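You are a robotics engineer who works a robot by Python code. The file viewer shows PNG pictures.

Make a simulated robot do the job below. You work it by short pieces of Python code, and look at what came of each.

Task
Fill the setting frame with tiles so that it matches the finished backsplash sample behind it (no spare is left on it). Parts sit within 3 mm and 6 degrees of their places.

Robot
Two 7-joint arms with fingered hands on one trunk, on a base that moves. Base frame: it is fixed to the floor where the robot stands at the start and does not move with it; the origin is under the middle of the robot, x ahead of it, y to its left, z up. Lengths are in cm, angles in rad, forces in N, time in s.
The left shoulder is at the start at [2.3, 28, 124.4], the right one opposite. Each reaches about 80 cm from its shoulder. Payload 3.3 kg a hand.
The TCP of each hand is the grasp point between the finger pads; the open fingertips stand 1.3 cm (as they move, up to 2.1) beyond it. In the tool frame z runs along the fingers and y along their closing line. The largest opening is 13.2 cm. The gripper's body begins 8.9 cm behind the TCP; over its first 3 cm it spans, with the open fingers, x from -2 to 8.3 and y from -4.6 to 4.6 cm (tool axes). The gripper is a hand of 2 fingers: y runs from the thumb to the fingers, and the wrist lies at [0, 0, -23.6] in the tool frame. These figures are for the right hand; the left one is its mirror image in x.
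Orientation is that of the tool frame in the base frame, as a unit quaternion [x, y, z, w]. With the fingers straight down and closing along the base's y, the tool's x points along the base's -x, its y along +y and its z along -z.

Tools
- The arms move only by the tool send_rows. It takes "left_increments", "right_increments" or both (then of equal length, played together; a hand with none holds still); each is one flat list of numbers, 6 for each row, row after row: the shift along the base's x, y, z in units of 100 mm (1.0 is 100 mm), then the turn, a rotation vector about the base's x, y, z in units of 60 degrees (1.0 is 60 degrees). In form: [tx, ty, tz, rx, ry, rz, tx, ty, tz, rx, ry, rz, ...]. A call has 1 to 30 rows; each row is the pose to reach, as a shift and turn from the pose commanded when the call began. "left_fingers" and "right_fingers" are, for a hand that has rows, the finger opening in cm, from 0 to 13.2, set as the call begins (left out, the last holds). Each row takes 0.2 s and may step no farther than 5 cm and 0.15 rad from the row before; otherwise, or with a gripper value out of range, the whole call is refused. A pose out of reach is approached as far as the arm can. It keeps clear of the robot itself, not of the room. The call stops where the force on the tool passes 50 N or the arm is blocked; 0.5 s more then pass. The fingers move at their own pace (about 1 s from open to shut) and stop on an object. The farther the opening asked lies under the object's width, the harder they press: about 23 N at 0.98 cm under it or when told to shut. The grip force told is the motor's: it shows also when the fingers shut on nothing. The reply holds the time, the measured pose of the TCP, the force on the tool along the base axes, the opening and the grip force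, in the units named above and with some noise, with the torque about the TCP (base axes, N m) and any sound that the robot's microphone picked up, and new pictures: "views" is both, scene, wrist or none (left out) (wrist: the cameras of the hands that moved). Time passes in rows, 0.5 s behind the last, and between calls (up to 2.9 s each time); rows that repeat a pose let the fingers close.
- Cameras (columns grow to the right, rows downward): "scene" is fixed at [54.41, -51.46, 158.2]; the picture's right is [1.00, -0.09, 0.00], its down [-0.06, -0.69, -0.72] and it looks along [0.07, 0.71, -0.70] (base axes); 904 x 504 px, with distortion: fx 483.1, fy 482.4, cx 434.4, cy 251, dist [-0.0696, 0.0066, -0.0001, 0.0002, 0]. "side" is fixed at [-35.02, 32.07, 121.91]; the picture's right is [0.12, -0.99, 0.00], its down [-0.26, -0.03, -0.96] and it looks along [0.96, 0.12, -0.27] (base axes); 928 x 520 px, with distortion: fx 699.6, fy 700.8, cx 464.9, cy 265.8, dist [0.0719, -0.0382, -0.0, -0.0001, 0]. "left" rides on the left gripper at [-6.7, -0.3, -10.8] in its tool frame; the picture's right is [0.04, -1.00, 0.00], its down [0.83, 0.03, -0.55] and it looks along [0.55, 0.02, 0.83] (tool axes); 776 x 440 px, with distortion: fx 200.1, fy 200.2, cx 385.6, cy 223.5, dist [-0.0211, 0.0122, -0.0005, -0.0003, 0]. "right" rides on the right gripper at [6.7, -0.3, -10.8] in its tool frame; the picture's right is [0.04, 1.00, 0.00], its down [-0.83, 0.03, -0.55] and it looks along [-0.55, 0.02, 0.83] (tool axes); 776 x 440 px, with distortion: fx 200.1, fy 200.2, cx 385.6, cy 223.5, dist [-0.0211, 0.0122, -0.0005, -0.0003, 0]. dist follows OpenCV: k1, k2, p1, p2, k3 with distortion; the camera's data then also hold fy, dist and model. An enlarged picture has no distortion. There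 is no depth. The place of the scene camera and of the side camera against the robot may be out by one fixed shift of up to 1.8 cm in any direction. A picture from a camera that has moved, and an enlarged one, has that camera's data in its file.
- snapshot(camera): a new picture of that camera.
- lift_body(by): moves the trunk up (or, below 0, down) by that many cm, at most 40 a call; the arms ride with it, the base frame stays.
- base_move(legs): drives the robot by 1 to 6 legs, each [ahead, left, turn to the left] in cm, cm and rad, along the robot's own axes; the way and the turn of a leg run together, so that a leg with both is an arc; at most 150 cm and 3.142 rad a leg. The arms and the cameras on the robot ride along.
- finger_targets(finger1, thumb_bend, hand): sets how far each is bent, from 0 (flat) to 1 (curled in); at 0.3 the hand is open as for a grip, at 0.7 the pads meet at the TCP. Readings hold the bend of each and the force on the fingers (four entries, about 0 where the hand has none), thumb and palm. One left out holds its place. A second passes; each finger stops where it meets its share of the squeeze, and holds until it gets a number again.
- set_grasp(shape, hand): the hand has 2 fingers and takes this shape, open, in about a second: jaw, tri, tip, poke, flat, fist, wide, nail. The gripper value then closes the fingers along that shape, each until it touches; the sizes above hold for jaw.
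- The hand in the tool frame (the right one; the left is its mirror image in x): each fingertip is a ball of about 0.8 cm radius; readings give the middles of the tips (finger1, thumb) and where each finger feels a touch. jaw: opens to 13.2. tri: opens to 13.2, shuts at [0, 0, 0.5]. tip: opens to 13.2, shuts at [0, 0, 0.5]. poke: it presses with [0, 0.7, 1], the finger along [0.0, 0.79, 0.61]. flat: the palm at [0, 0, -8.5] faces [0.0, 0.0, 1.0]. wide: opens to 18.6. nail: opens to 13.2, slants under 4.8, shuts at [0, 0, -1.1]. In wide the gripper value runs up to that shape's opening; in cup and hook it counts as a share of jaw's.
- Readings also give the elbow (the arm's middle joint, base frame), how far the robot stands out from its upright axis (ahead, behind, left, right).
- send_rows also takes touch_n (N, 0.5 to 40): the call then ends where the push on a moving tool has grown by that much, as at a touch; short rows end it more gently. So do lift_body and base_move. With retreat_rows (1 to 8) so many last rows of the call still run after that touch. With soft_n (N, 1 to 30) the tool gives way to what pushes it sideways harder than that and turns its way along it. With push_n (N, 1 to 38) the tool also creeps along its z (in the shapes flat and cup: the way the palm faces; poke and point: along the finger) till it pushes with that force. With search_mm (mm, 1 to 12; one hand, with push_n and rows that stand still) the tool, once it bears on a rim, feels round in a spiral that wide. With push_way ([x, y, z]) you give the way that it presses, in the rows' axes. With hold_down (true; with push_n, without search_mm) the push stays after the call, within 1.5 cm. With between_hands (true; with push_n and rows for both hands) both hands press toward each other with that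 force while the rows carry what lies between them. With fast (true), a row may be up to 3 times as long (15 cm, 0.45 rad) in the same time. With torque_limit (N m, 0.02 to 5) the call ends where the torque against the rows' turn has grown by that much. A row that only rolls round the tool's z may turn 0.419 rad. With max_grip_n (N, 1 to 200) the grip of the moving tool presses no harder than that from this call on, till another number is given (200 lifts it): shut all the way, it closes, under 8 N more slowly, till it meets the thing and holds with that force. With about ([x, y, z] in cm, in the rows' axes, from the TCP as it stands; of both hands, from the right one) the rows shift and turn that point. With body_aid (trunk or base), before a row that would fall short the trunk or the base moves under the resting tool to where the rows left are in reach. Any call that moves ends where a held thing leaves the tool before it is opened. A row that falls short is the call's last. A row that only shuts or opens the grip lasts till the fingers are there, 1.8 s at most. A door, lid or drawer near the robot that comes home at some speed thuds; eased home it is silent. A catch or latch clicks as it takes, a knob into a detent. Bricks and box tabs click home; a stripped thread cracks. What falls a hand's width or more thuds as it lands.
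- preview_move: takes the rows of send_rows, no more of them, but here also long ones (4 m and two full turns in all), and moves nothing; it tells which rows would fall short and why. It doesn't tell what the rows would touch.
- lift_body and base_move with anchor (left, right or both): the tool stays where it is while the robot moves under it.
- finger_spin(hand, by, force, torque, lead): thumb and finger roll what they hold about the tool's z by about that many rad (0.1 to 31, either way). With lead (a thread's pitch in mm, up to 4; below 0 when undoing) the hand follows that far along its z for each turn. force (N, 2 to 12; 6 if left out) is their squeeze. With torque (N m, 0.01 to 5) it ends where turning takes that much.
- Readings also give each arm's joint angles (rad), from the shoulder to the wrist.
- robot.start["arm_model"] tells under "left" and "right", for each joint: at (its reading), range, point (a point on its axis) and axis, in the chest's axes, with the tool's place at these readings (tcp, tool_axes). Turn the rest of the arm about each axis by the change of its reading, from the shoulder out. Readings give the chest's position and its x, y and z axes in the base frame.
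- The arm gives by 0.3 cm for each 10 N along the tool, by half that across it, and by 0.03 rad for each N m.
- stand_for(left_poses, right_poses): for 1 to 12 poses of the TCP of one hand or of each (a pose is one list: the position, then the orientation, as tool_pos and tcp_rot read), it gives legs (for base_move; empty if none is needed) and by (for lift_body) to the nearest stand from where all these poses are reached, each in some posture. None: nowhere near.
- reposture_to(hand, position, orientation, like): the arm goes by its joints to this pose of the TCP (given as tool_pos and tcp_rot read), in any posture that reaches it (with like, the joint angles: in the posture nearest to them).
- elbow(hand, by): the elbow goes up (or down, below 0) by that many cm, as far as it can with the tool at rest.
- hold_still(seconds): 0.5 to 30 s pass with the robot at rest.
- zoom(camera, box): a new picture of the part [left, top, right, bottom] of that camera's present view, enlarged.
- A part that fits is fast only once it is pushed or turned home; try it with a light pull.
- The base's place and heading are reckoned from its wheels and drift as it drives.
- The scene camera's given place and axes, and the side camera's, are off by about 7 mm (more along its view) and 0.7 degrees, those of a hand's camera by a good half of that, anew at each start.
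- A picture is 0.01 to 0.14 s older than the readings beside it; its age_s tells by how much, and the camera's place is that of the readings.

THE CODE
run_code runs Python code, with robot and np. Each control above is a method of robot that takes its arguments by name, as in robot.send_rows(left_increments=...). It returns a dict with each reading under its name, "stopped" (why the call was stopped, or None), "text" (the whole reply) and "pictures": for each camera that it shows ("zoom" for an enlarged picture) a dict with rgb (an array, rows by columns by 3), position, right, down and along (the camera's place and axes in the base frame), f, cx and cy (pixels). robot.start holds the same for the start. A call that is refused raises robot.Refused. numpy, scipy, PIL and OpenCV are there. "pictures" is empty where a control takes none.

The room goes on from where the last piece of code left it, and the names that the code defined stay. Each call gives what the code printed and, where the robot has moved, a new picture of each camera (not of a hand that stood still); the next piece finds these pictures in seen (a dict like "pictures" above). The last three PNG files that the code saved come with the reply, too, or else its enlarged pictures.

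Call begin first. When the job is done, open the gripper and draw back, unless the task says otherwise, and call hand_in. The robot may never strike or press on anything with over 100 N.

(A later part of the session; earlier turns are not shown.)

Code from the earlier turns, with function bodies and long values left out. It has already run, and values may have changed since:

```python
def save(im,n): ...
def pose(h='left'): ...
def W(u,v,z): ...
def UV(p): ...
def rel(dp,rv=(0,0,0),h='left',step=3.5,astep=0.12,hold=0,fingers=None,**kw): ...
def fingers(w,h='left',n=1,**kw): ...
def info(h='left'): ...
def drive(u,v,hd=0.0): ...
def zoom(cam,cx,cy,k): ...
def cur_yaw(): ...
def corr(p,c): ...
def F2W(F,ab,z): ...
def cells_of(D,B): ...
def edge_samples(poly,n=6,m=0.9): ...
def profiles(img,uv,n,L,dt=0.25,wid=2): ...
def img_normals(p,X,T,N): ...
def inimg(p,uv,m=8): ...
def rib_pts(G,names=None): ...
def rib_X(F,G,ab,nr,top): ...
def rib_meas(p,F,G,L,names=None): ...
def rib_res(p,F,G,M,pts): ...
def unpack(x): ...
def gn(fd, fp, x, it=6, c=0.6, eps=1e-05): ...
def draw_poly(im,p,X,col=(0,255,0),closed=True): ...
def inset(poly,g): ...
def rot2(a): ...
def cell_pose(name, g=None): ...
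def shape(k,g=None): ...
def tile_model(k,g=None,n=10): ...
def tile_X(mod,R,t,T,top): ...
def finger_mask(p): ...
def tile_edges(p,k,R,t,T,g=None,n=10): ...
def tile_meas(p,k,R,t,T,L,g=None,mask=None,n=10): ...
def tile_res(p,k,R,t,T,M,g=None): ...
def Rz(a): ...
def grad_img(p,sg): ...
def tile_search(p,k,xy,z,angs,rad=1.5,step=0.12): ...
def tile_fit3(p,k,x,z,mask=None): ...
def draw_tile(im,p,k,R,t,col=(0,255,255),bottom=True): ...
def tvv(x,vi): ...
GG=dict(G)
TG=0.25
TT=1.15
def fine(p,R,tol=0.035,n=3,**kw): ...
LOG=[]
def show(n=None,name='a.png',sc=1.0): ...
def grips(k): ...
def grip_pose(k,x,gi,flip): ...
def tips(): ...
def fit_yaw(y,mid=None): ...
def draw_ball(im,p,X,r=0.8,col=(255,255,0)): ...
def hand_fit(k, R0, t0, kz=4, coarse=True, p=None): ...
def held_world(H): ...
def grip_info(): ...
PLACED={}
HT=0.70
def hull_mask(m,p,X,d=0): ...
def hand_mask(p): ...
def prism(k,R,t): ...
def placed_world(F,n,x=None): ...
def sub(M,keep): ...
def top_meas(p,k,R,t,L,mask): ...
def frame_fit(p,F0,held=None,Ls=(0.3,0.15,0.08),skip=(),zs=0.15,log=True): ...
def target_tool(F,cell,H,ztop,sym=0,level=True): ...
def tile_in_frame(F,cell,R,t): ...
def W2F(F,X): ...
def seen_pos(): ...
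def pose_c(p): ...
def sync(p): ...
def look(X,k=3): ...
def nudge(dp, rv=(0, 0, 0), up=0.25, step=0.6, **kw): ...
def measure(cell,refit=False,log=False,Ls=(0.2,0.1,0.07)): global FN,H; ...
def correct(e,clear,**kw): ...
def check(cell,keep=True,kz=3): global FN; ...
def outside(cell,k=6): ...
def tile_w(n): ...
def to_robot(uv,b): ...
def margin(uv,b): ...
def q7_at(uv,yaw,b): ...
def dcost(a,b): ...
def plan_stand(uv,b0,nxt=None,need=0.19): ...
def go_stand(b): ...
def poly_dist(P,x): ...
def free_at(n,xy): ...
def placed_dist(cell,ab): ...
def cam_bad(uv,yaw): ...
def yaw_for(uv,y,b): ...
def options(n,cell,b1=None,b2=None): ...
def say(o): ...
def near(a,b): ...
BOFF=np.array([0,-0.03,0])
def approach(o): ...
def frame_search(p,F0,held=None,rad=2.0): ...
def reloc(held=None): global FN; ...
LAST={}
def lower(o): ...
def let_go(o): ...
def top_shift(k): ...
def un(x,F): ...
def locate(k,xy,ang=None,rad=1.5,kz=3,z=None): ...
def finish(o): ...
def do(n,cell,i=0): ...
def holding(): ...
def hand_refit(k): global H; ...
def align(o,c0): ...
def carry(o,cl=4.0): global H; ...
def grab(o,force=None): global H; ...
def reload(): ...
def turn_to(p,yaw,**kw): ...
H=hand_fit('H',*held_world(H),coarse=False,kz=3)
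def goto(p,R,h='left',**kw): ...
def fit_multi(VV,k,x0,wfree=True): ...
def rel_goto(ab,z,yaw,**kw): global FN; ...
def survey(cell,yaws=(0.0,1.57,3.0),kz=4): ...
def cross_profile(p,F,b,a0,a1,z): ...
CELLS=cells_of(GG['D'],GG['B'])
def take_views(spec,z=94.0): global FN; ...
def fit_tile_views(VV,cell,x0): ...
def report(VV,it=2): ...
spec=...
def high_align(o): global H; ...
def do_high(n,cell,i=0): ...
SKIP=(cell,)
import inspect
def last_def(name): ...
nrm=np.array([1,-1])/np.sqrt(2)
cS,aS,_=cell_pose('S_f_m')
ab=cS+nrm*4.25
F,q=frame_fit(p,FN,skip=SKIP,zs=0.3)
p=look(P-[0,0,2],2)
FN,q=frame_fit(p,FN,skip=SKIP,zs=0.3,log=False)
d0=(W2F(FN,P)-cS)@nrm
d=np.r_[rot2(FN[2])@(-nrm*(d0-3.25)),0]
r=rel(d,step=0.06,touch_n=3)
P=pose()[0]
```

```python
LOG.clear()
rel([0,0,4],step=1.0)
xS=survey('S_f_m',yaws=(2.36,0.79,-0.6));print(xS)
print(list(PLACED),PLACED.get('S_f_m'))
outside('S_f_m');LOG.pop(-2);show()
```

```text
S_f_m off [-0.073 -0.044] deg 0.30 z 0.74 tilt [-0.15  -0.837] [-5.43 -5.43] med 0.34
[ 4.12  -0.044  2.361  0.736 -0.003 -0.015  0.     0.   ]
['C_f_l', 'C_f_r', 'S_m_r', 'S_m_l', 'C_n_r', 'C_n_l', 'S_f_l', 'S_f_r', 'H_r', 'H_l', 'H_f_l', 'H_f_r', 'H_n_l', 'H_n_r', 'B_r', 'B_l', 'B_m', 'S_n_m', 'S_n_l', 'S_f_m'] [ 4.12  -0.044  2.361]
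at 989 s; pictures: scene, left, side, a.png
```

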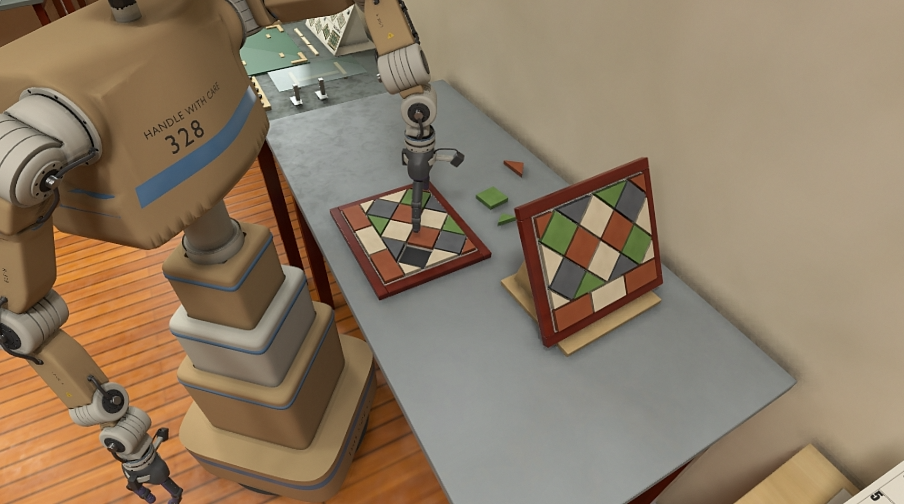

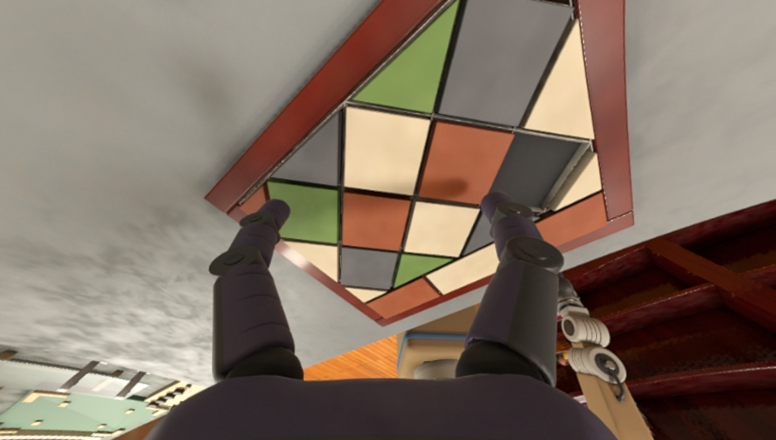

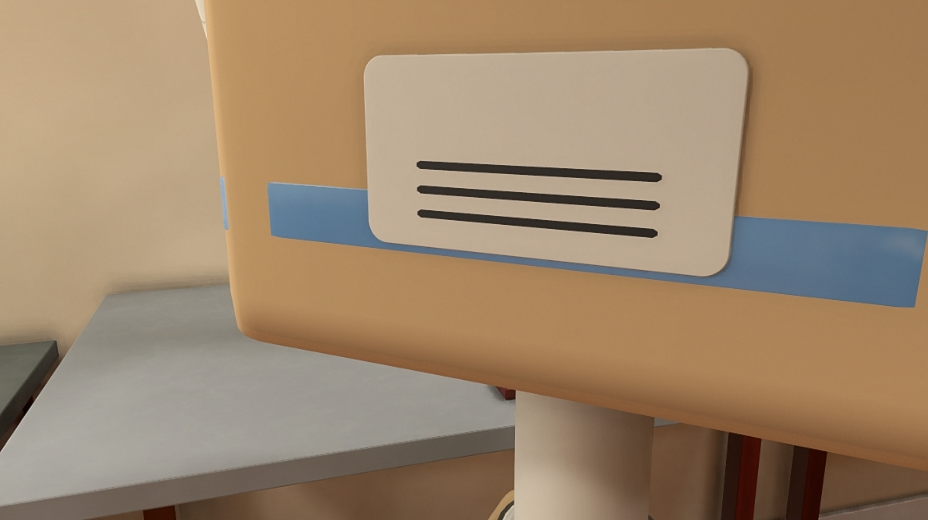

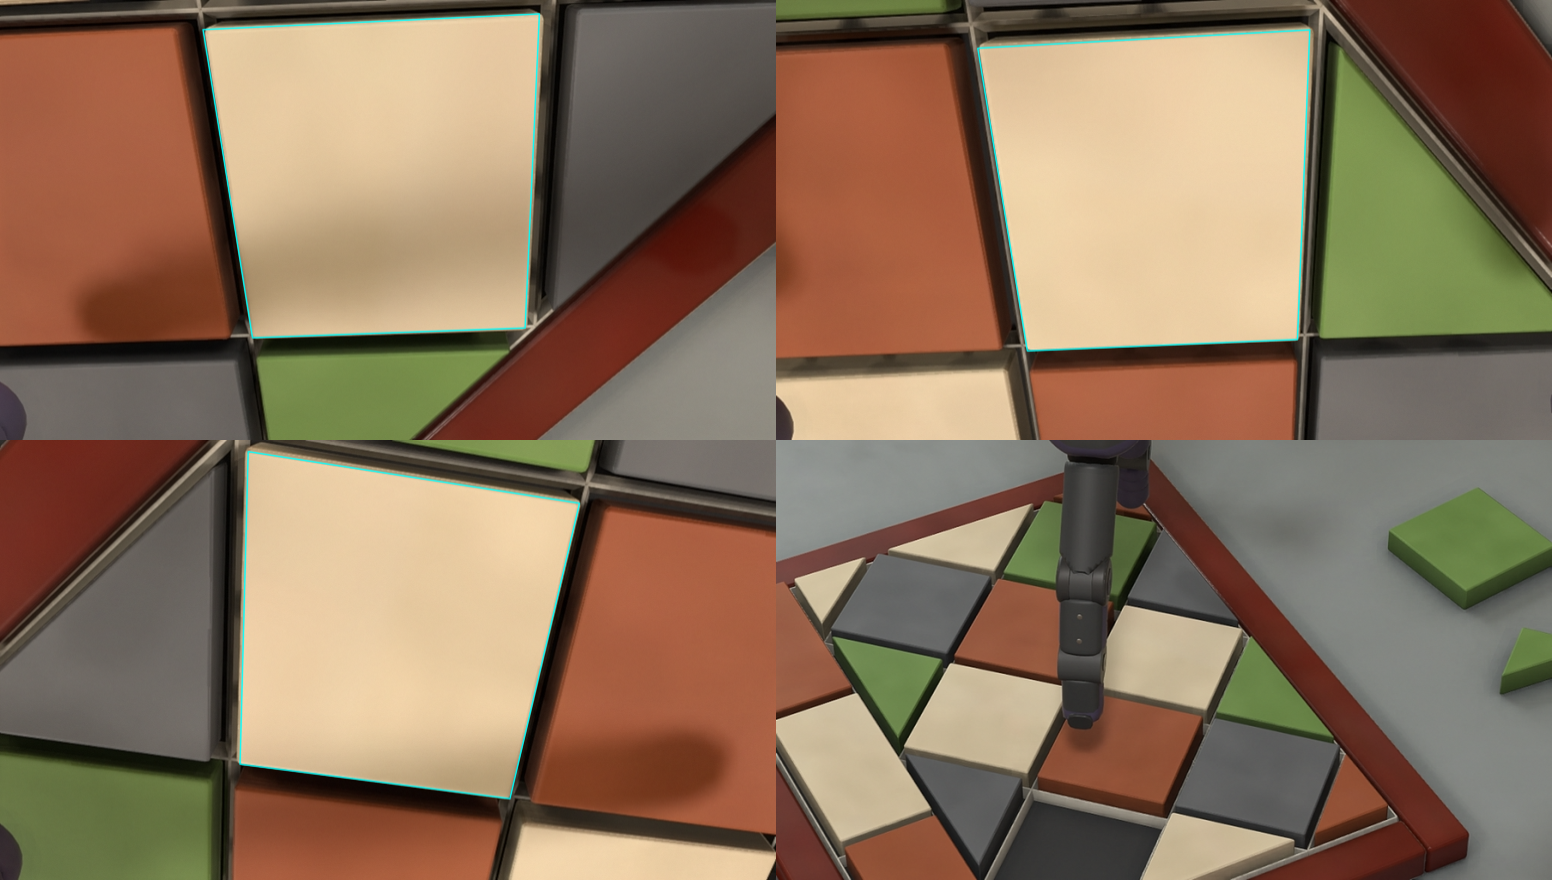

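```python
SKIP=();LOG.clear()
def high_align(o):
    global H
    carry(o);cell=o['cell'];k=cell[0]
    fingers(0,n=3,max_grip_n=3);grip_info();holding()
    H2=hand_fit(k,*held_world(H),coarse=False,kz=3)
    jump=np.linalg.norm((H2[1]-H[1])[:2]);print('jump',jump,H2[2])
    if jump<0.12 and H2[2][0]>=0.7: H=H2
    else: print('kept old H')
    hand_refit(k)
    for i in range(8):
        e=measure(cell,log=False)
        if np.abs(e[:2]).max()<0.04 and abs(e[2])<0.5 and 0.78<e[3]<0.97: break
        correct(e,0.88,up=0.3);holding()
    o['e']=e;grip_info();measure(cell,log=True)
    return e
oo=options('gS2','S_n_r')
for o in oo[:3]: say(o)
o=oo[0];LAST['o']=o;approach(o);grab(o);e=high_align(o);print(e)
show(6)
```

```text
gS2 S_n_r cost 5.43 gi 0 yaw 1.72 -> 0.79 free 5.2 pd [-0.24 -0.3 ] q7 [-0.2 -0.1] b1 [22.   8.  -0.8] 0.22 b2 [22.   8.  -0.8]
gS2 S_n_r cost 5.62 gi 1 yaw 3.29 -> 0.79 free 2.4 pd [-0.24 -0.3 ] q7 [ 1.4 -0.1] b1 [22.   8.  -0.8] 0.22 b2 [22.   8.  -0.8]
gS2 S_n_r cost 5.65 gi 0 yaw 1.72 -> 2.36 free 5.2 pd [-0.29 -0.36] q7 [-0.2  1.5] b1 [22.   8.  -0.8] 0.22 b2 [22.   8.  -0.8]
drove to [21.787  7.63  -0.8  ] 
locate S [83.672  6.293] z 85.89 ang 0.165 q 1.00 0.007
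locate S [83.722  6.221] z 85.86 ang 0.164 q 1.00 0.009
locate S [83.77   6.358] z 85.92 ang 0.163 q 1.00 0.010
grip off (tool) [0.003 0.015] top at tool z 0.55 [[-0.01, 2.94, 0.53], [-0.01, -2.6, 0.46]]
w 5.02 gf 5.9 [5.8, 0.0, 0.0, 0.0, 5.7, 0.1] tips [[0.02, 3.41, 0.53], [0.02, -3.34, 0.49]] touch [[0.01, 2.84, 0.53], [-0.01, -2.7, 0.47]] F [-0.2, -1.4, 0.2]
held S t(tool) [0.005 0.104 0.548] tilt(tool) deg [ 0.  1. -0.] dyaw 0.001 q 0.93 0.003
reloc shift [-0.268  0.168  0.005 -0.013] (244, 0.9262295081967213, 0.3376866878627901)
  in-hand shift [0.075 0.001] 0.1 deg q 0.64
held S t(tool) [0.013 0.113 0.57 ] tilt(tool) deg [-0.   1.3  0. ] dyaw 0.001 q 0.87 0.003
  err a,b,deg,clear [-0.081  0.02  -0.112  2.192] fit 116 0.89
  err a,b,deg,clear [ 0.014  0.015 -0.043  1.158] fit 123 0.93
w 5.09 gf 3.2 [3.5, 0.0, 0.0, 0.1, 3.4, 0.0] tips [[0.02, 3.41, 0.53], [-0.03, -3.43, 0.59]] touch [[-0.05, 2.84, 0.48], [0.02, -2.71, 0.49]] F [-0.4, -0.1, -0.1]
held S t(tool) [0.014 0.111 0.581] tilt(tool) deg [ 0.   1.2 -0. ] dyaw 0.003 q 0.91 0.003
jump 0.002774628978003798 (0.9142857142857143, 0.0027404662017006505)
  err a,b,deg,clear [ 0.009  0.015 -0.126  1.16 ] fit 119 0.94
  err a,b,deg,clear [-0.029  0.017  0.363  0.88 ] fit 121 0.89
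w 5.09 gf 2.6 [3.4, 0.0, 0.1, 0.0, 3.4, 0.0] tips [[0.02, 3.41, 0.53], [-0.03, -3.43, 0.59]] touch [[-0.01, 2.76, 0.42], [-0.03, -2.66, 0.53]] F [0.5, -0.4, 0.0]
  err a,b,deg,clear [-0.03   0.017  0.368  0.88 ] fit 121 0.91
[-0.029  0.017  0.363  0.88 ]
at 1017 s; pictures: scene, right, left, side, a.png
```

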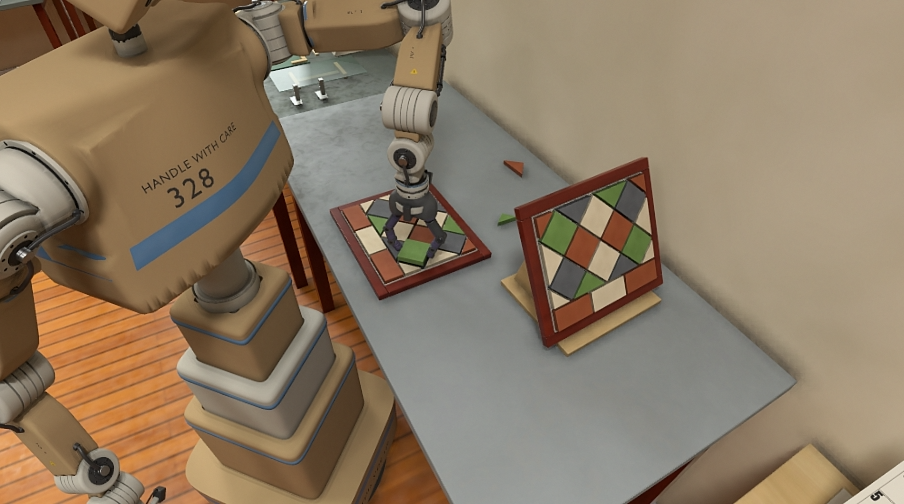

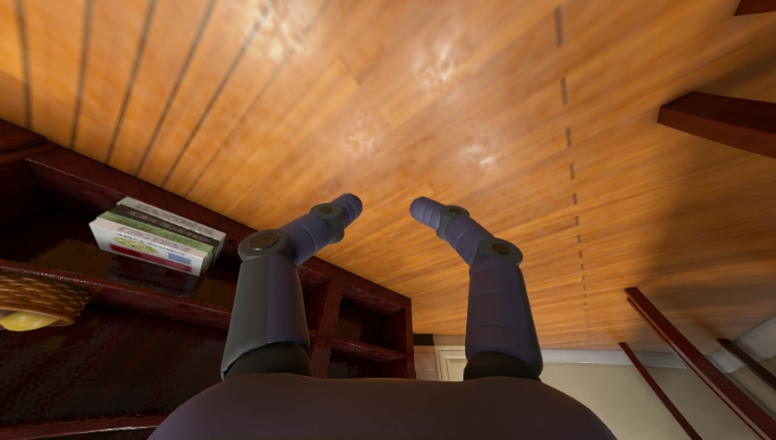

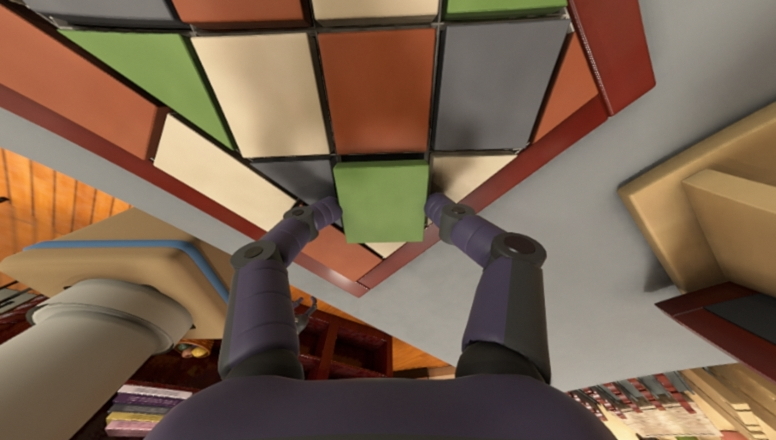

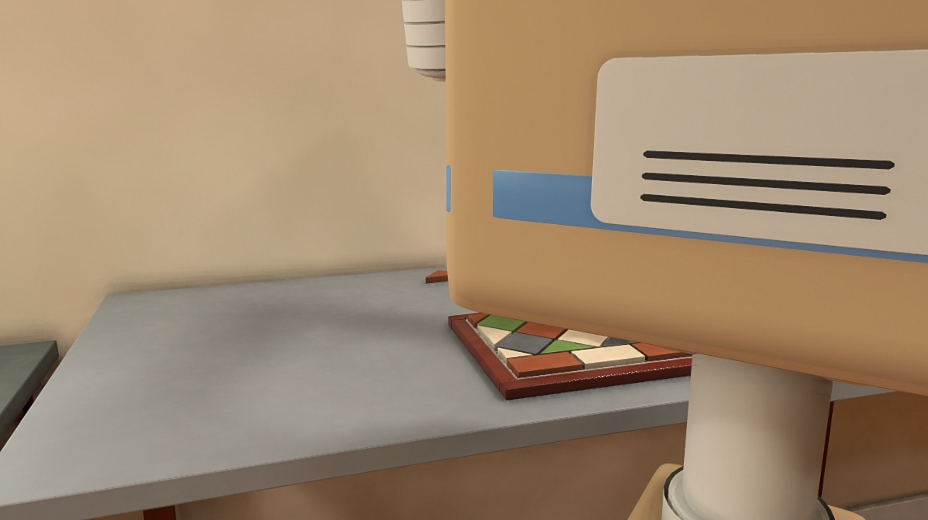

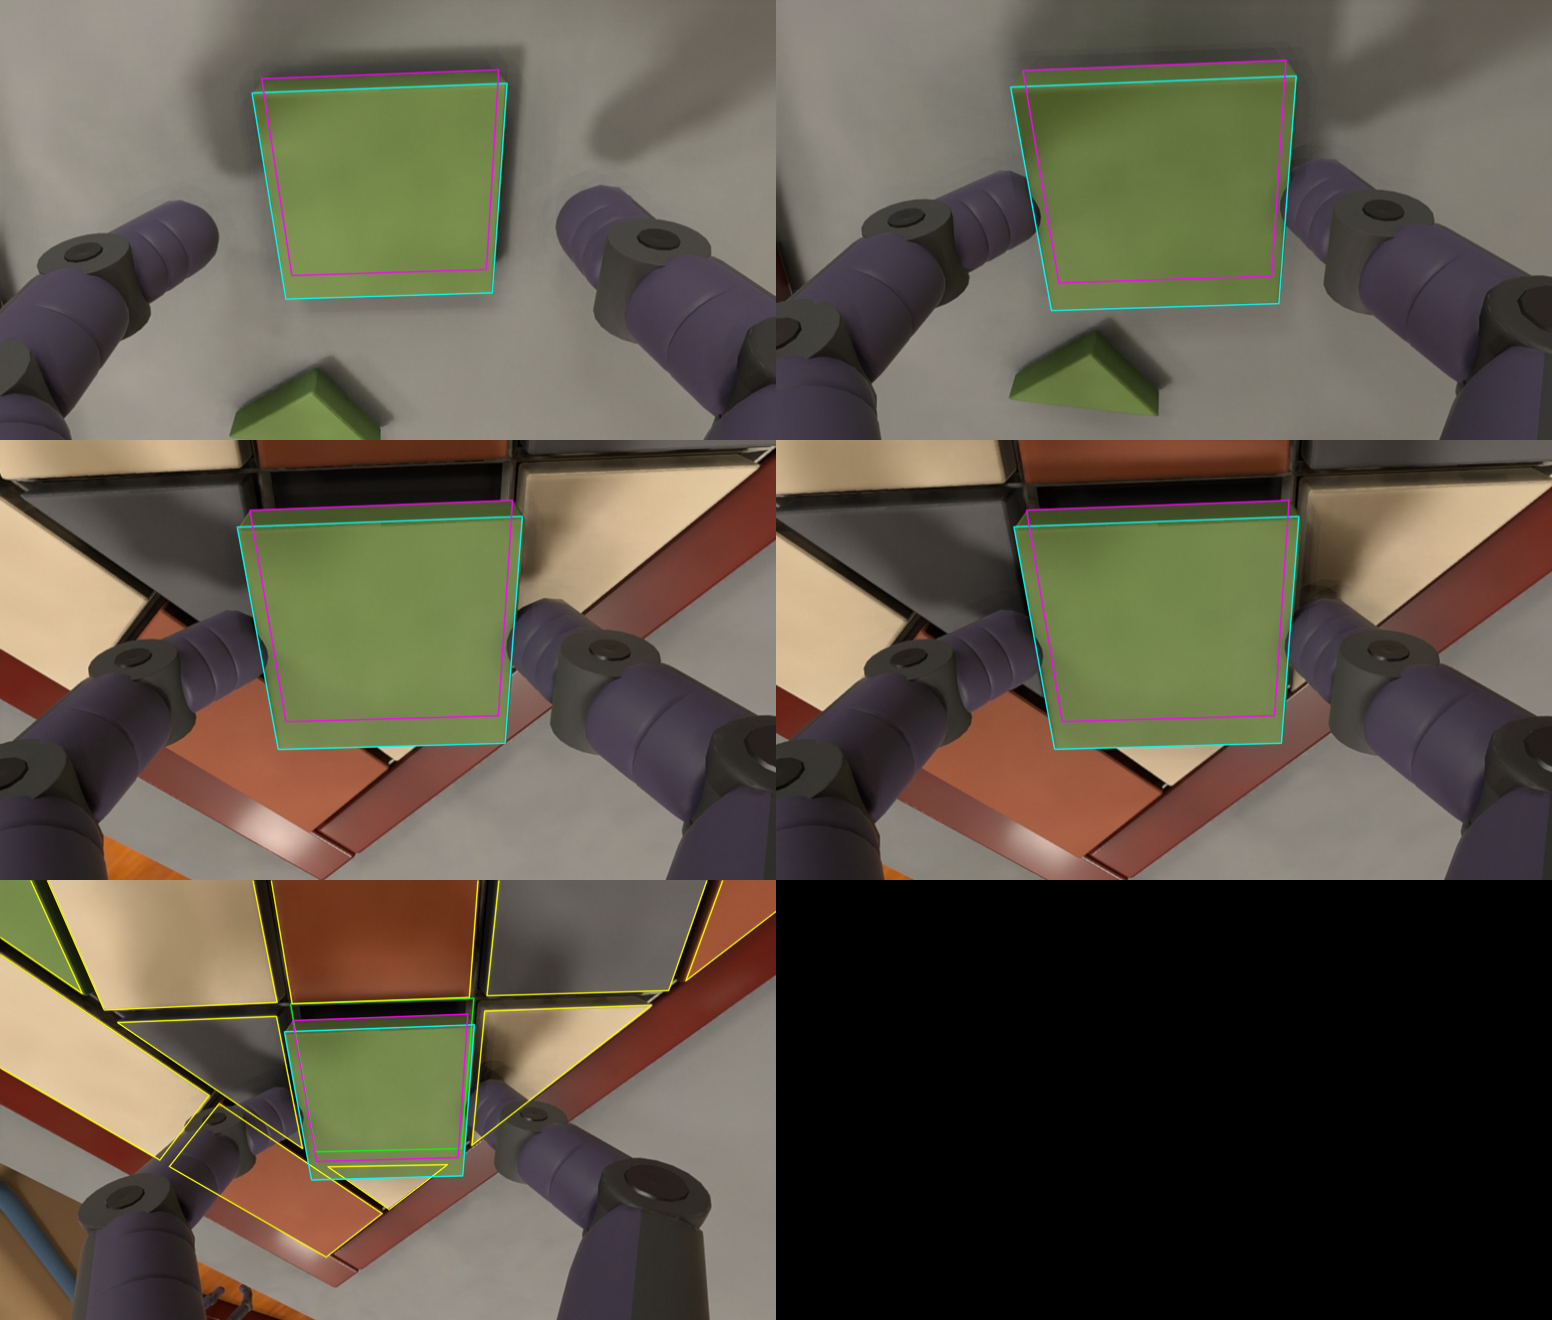

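```python
LOG.clear()
e=measure('S_n_r')
assert np.abs(e[:2]).max()<0.06 and abs(e[2])<0.7
let_go(o)
xG=survey('S_n_r',yaws=(0.79,2.36,-0.2))
outside('S_n_r');LOG.pop(-2);show(4)
```

```text
err a,b,deg,clear [-0.03   0.016  0.366  0.879] fit 121 0.91
check S_n_r a,b,deg [ 0.014 -0.013  0.027] q 0.96 med 0.006
S_n_r off [-0.002 -0.009] deg 0.12 z 0.72 tilt [-0.274 -1.01 ] [-5.43 -5.43] med 0.44
at 1030 s; pictures: scene, left, side, a.png
```

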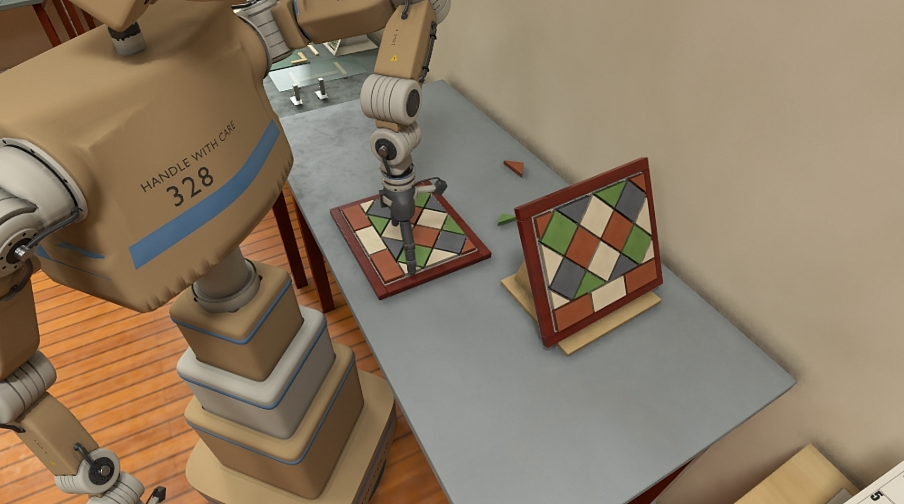

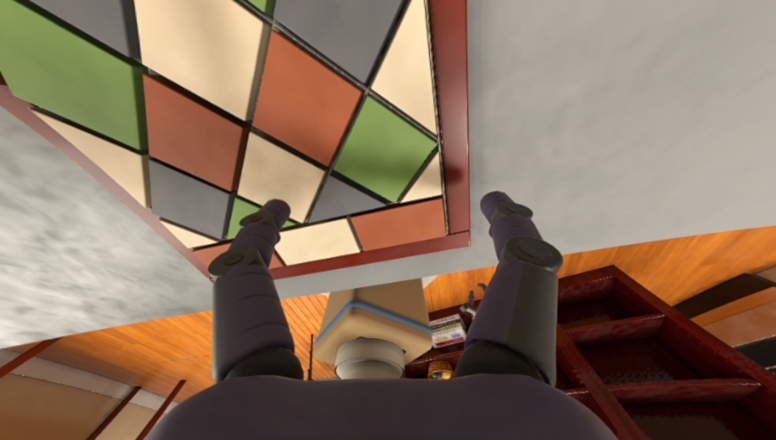

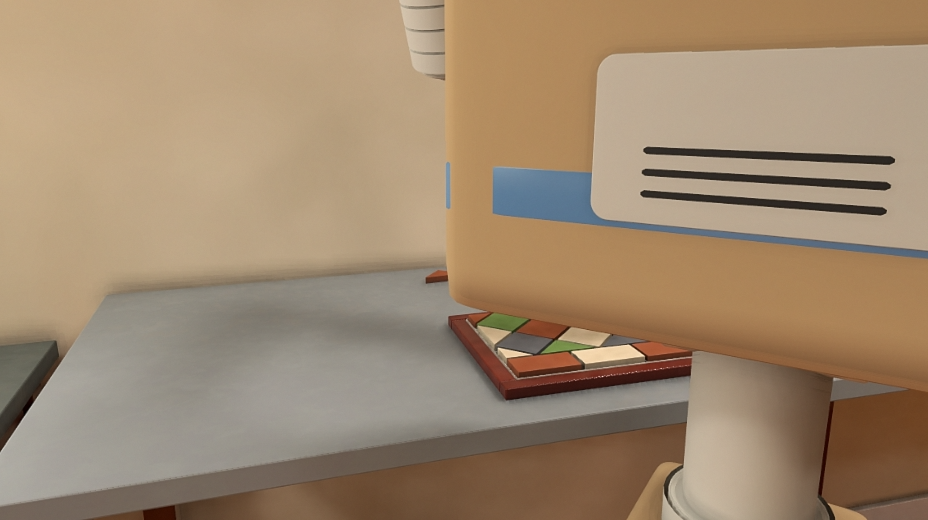

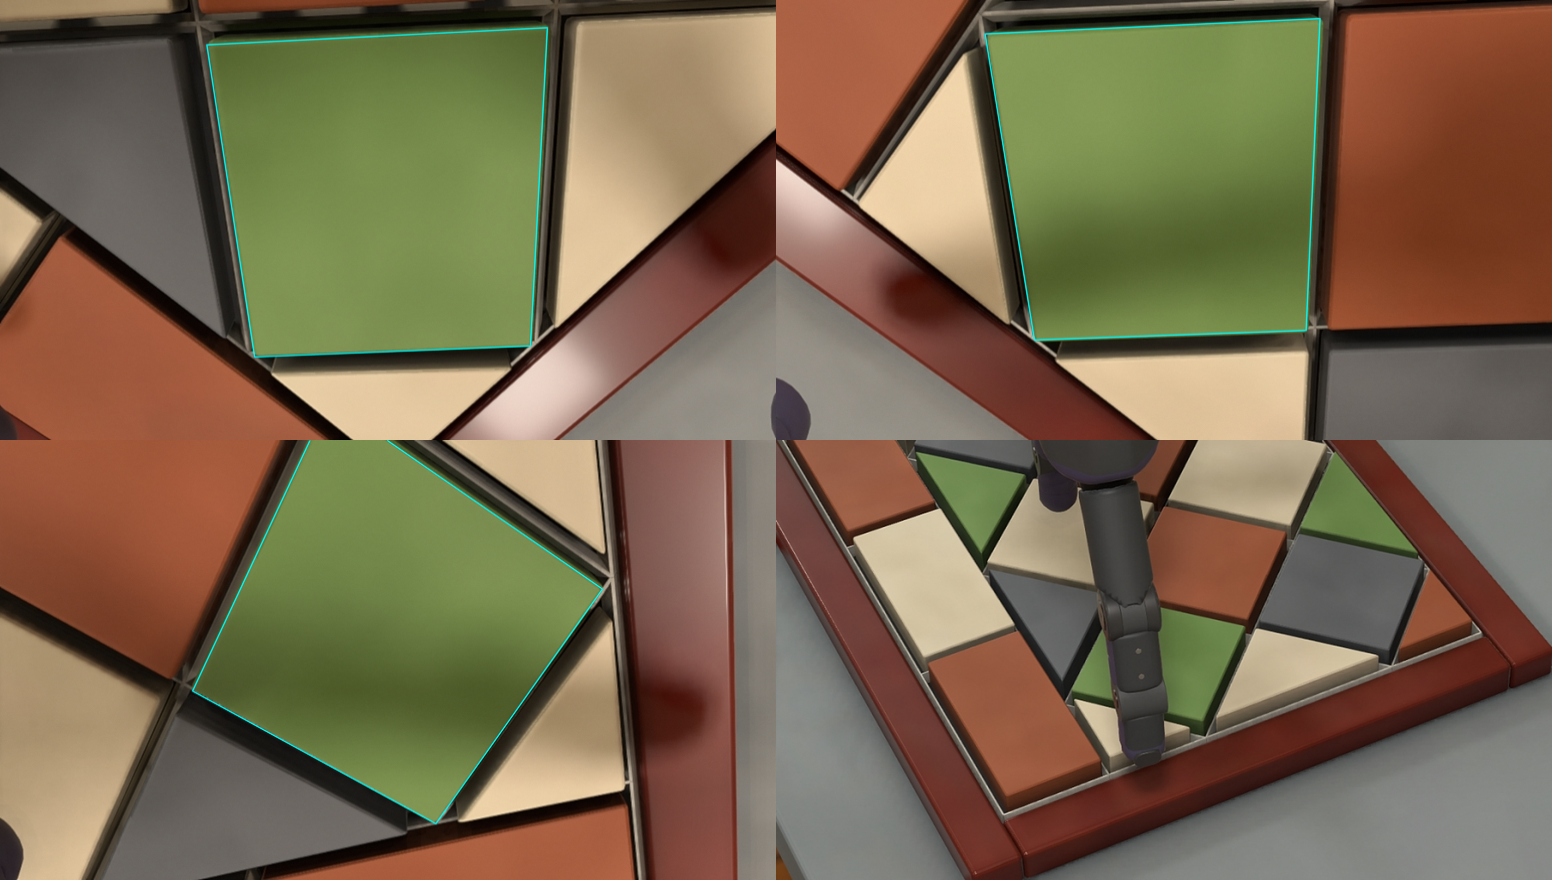

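```python
LOG.clear()
go_stand(np.array([22,-10,-0.1]))
VV=take_views(spec)
report(VV,1)
print(len(PLACED),len(CELLS),set(CELLS)-set(PLACED))
LOG.clear()
```

```text
drove to [ 22.334 -10.24   -0.097] 
reloc shift [ 0.024  0.011 -0.001  0.013] (430, 0.9651162790697675, 0.20950036906639674)
(3, 6) 0.0 (380, 0.95, 0.2780417279262123)
(-7, 6) 0.0 (258, 0.9651162790697675, 0.29531700600292926)
(-7, -6) 0.0 (269, 0.9368029739776952, 0.3261166116844274)
(3, -6) 0.0 (389, 0.9562982005141388, 0.2889289247328897)
(-2, -6) 1.57 (277, 0.9566787003610109, 0.3318422133642046)
(-2, 6) 1.57 (409, 0.9584352078239609, 0.25513287416593733)
(3, 6) 3.14 (261, 0.9846743295019157, 0.347044237572096)
(-6, 6) 3.14 (412, 0.9441747572815534, 0.29884094268954825)
(-6, -6) 3.14 (403, 0.9429280397022333, 0.262477438078282)
(3, -6) 3.14 (252, 0.9484126984126984, 0.3039825132385366)
(-2, 3) 4.2 (352, 0.9460227272727273, 0.2999807616754212)
C_f_l  off mm  -0.7  -0.7  turn  -0.3 deg  top 0.72  tilt  2.1 deg  views 4 med 0.25
C_f_r  off mm  -1.7   0.1  turn  -0.1 deg  top 0.71  tilt  3.5 deg  views 3 med 0.29
S_m_r  off mm  -0.6  -0.1  turn   0.1 deg  top 0.72  tilt  0.6 deg  views 11 med 0.18
S_m_l  off mm  -0.7   0.1  turn   0.0 deg  top 0.71  tilt  0.2 deg  views 10 med 0.24
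C_n_r  off mm  -0.1   0.8  turn  -0.0 deg  top 0.75  tilt  4.1 deg  views 6 med 0.29
C_n_l  off mm  -0.1  -0.7  turn  -1.1 deg  top 0.70  tilt  3.7 deg  views 7 med 0.36
S_f_l  off mm  -0.0  -0.4  turn  -0.3 deg  top 0.72  tilt  0.5 deg  views 7 med 0.17
S_f_r  off mm  -0.2  -0.0  turn  -0.1 deg  top 0.70  tilt  0.7 deg  views 7 med 0.16
H_r    off mm   0.1   0.6  turn   0.1 deg  top 0.76  tilt  2.4 deg  views 6 med 0.43
H_l    off mm   0.1  -0.9  turn   0.3 deg  top 0.76  tilt  1.9 deg  views 7 med 0.38
H_f_l  off mm  -0.4   0.4  turn  -0.4 deg  top 0.70  tilt  1.2 deg  views 6 med 0.25
H_f_r  off mm  -1.0  -0.1  turn -360.3 deg  top 0.71  tilt  1.5 deg  views 8 med 0.26
H_n_l  off mm   0.7   0.1  turn   0.3 deg  top 0.71  tilt  0.7 deg  views 7 med 0.35
H_n_r  off mm  -0.1   0.9  turn   0.4 deg  top 0.72  tilt  1.0 deg  views 9 med 0.21
B_r    off mm   0.8   0.7  turn   0.2 deg  top 0.70  tilt  0.8 deg  views 5 med 0.24
B_l    off mm   0.4  -0.3  turn   0.1 deg  top 0.72  tilt  1.3 deg  views 6 med 0.27
B_m    off mm   1.0  -0.2  turn   0.1 deg  top 0.74  tilt  1.3 deg  views 7 med 0.25
S_n_m  off mm  -0.2  -0.1  turn   0.4 deg  top 0.74  tilt  0.6 deg  views 11 med 0.27
S_n_l  off mm   0.6  -0.5  turn   0.1 deg  top 0.70  tilt  0.1 deg  views 9 med 0.27
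S_f_m  off mm  -0.8  -0.4  turn   0.0 deg  top 0.73  tilt  0.8 deg  views 9 med 0.26
S_n_r  off mm   0.1   0.1  turn   0.1 deg  top 0.73  tilt  0.4 deg  views 8 med 0.16
21 21 set()
at 1057 s; pictures: scene, right, left, side, 1337_zoom.png, 1339_zoom.png, 1341_zoom.png
```

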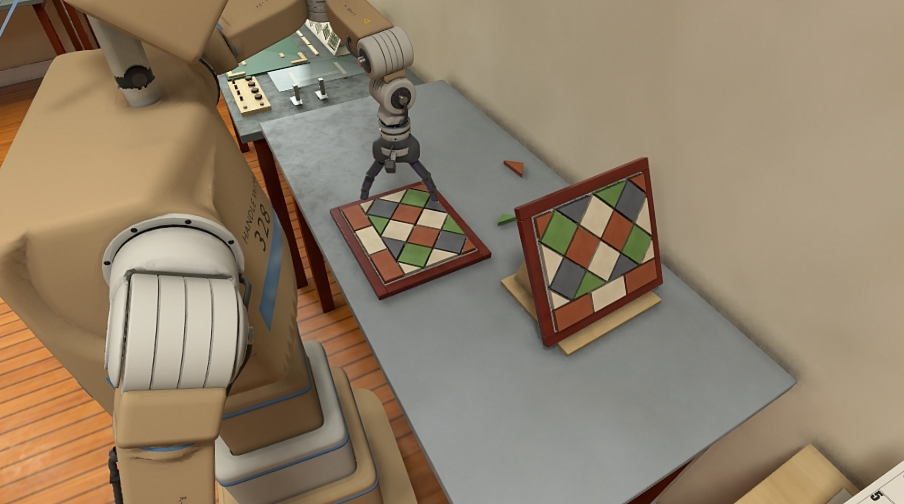

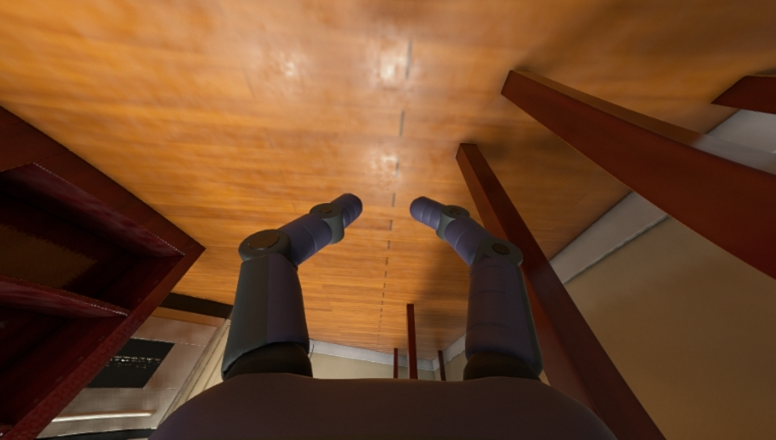

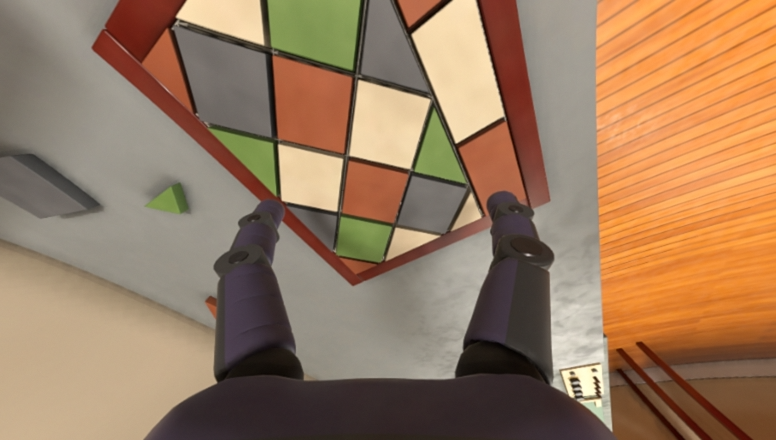

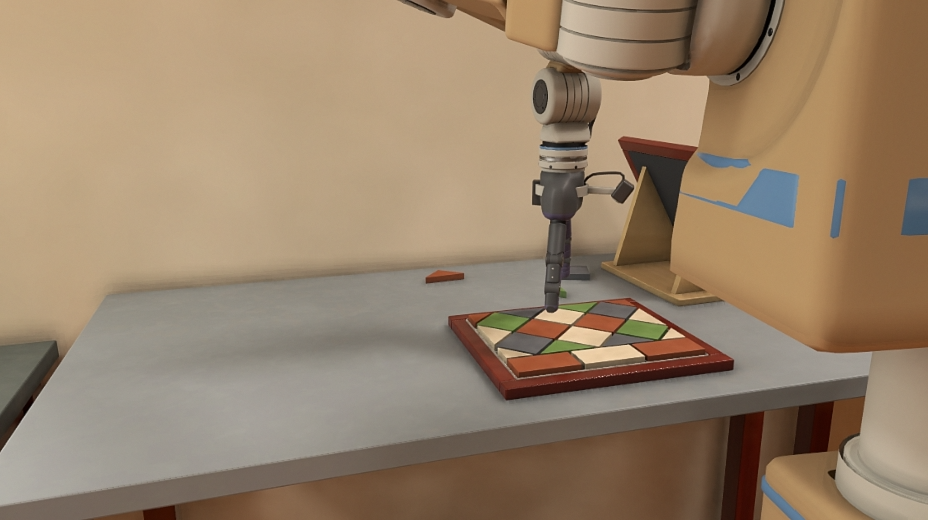

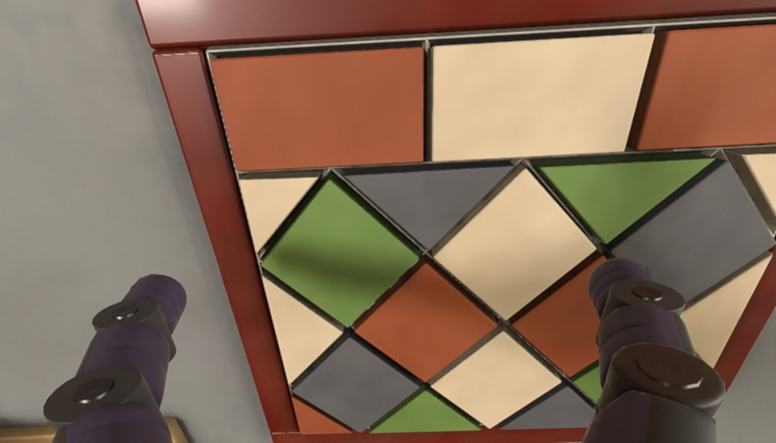

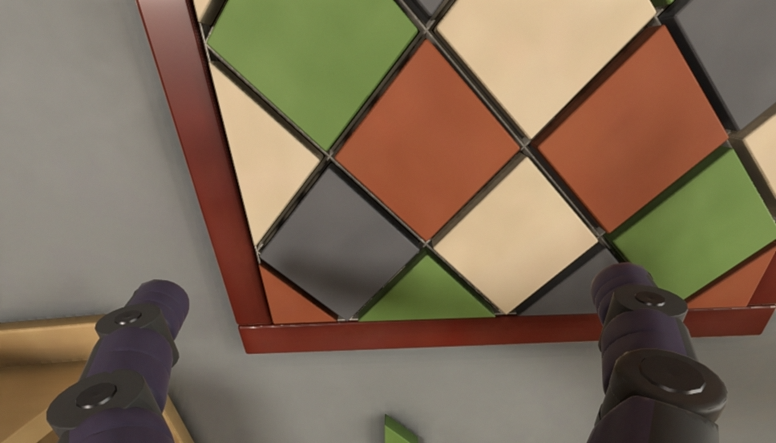

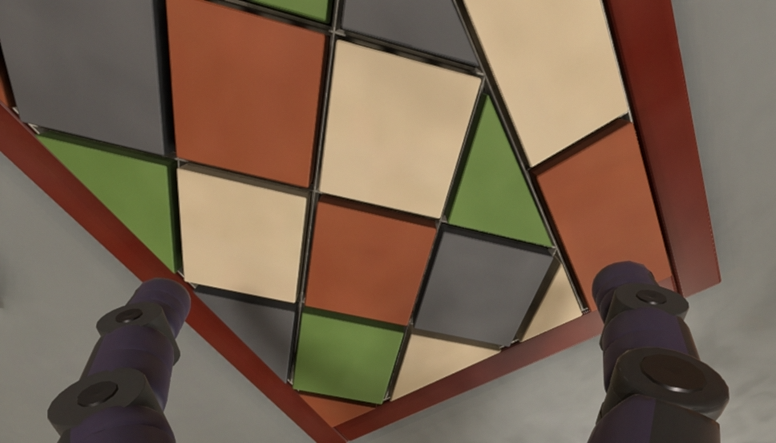

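```python
LOG.clear()
rel([0,0,8],step=2)
P=pose()[0];print(UV(P),cur_yaw())
turn_to(W(52,24,106),2.0,fingers=13.2)
info()
import cv2
def zb(cam,box): return robot.zoom(camera=cam,box=box)['pictures']['zoom']['rgb']
box1=[310,170,510,310];box2=[490,145,690,365]
A=zb('scene',box1);B=zb('scene',box2);print(A.shape,B.shape)
save(A,'o1.png');save(B,'o2.png')
S=zb('side',[430,270,750,420]);save(S,'f.png')
```

```text
[ 60.516   7.344 101.87 ] 4.1992246113048
left uvz [ 52.027  24.121 106.03 ] yaw 2.000 zaxis [-0.004  0.001 -1.   ] q [2.552, 1.079, -2.227, 2.377, -1.436, 0.452, 0.141] w 13.2 F [0.9, 0.2, 0.3] gf 0.1
(506, 904, 3) (506, 904, 3)
at 1063 s; pictures: scene, left, side, o1.png, o2.png, f.png
```

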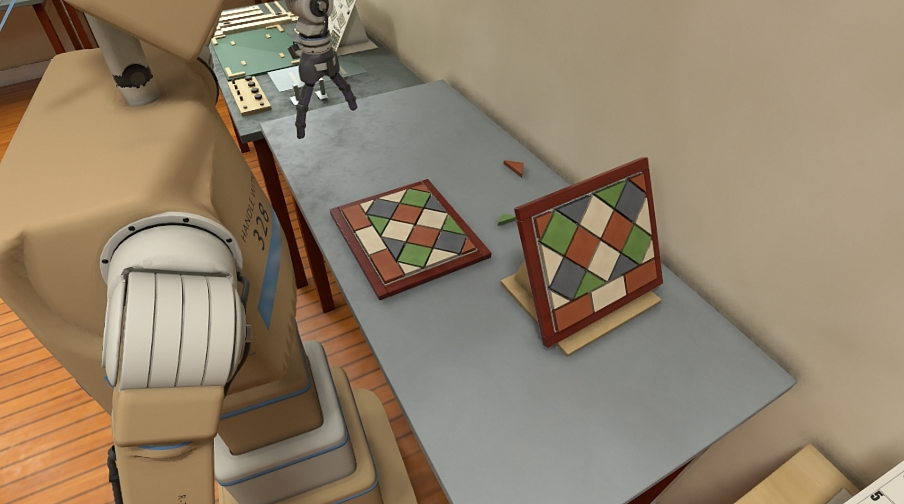

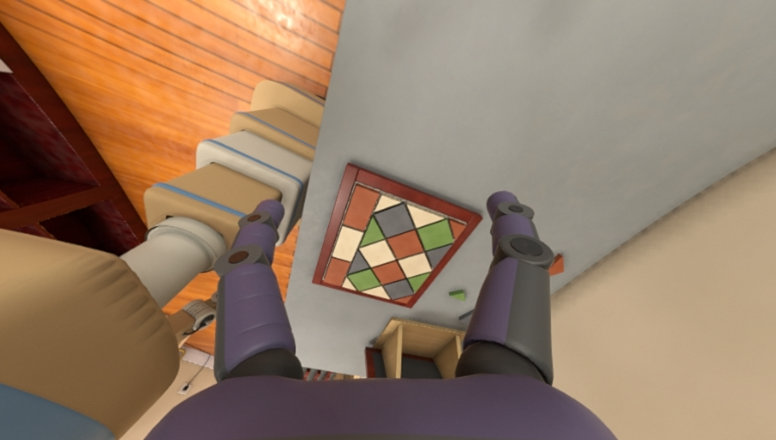

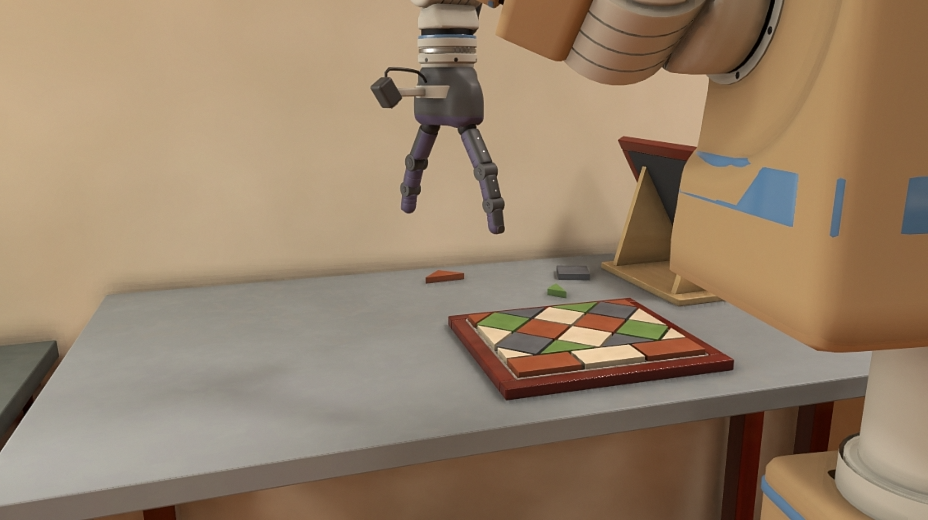

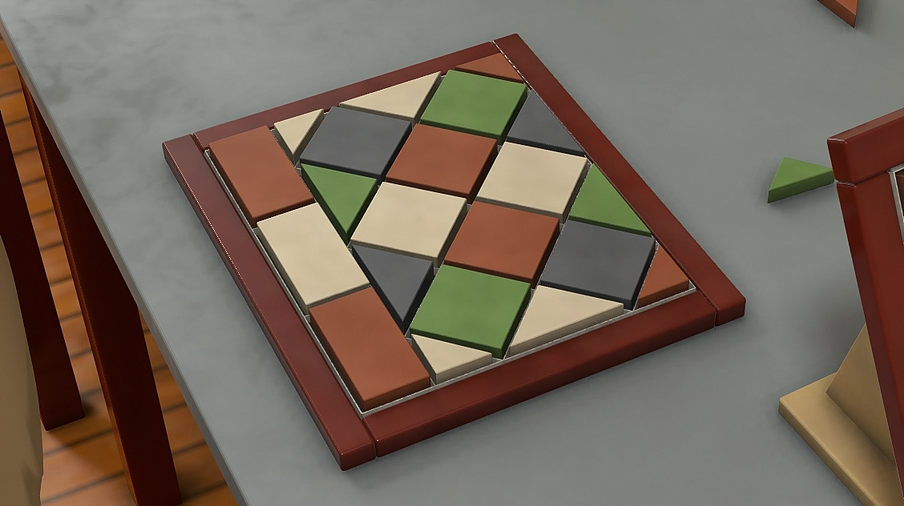

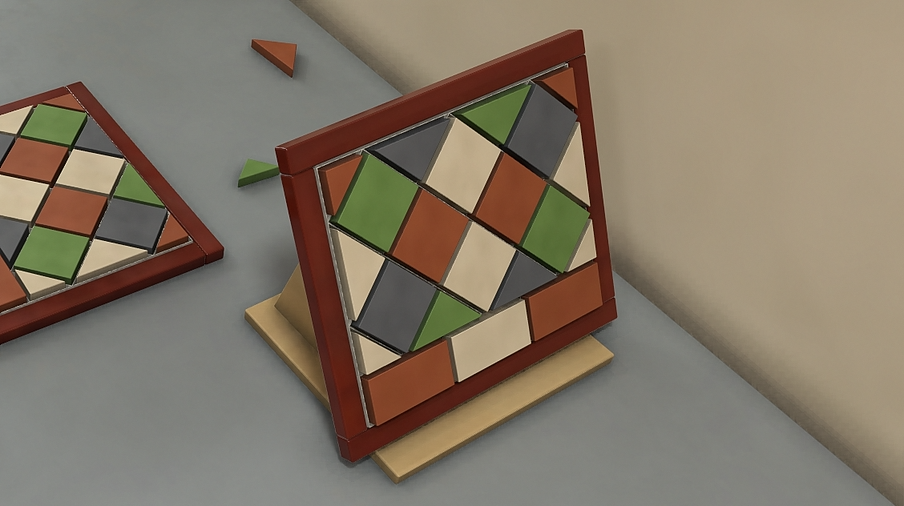

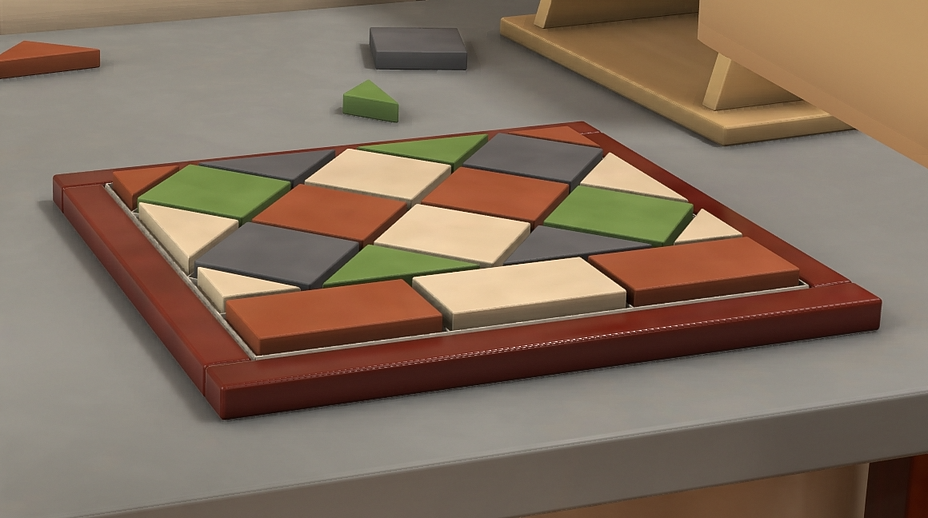

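Request:
hand_in()

```text
Handed in.
```

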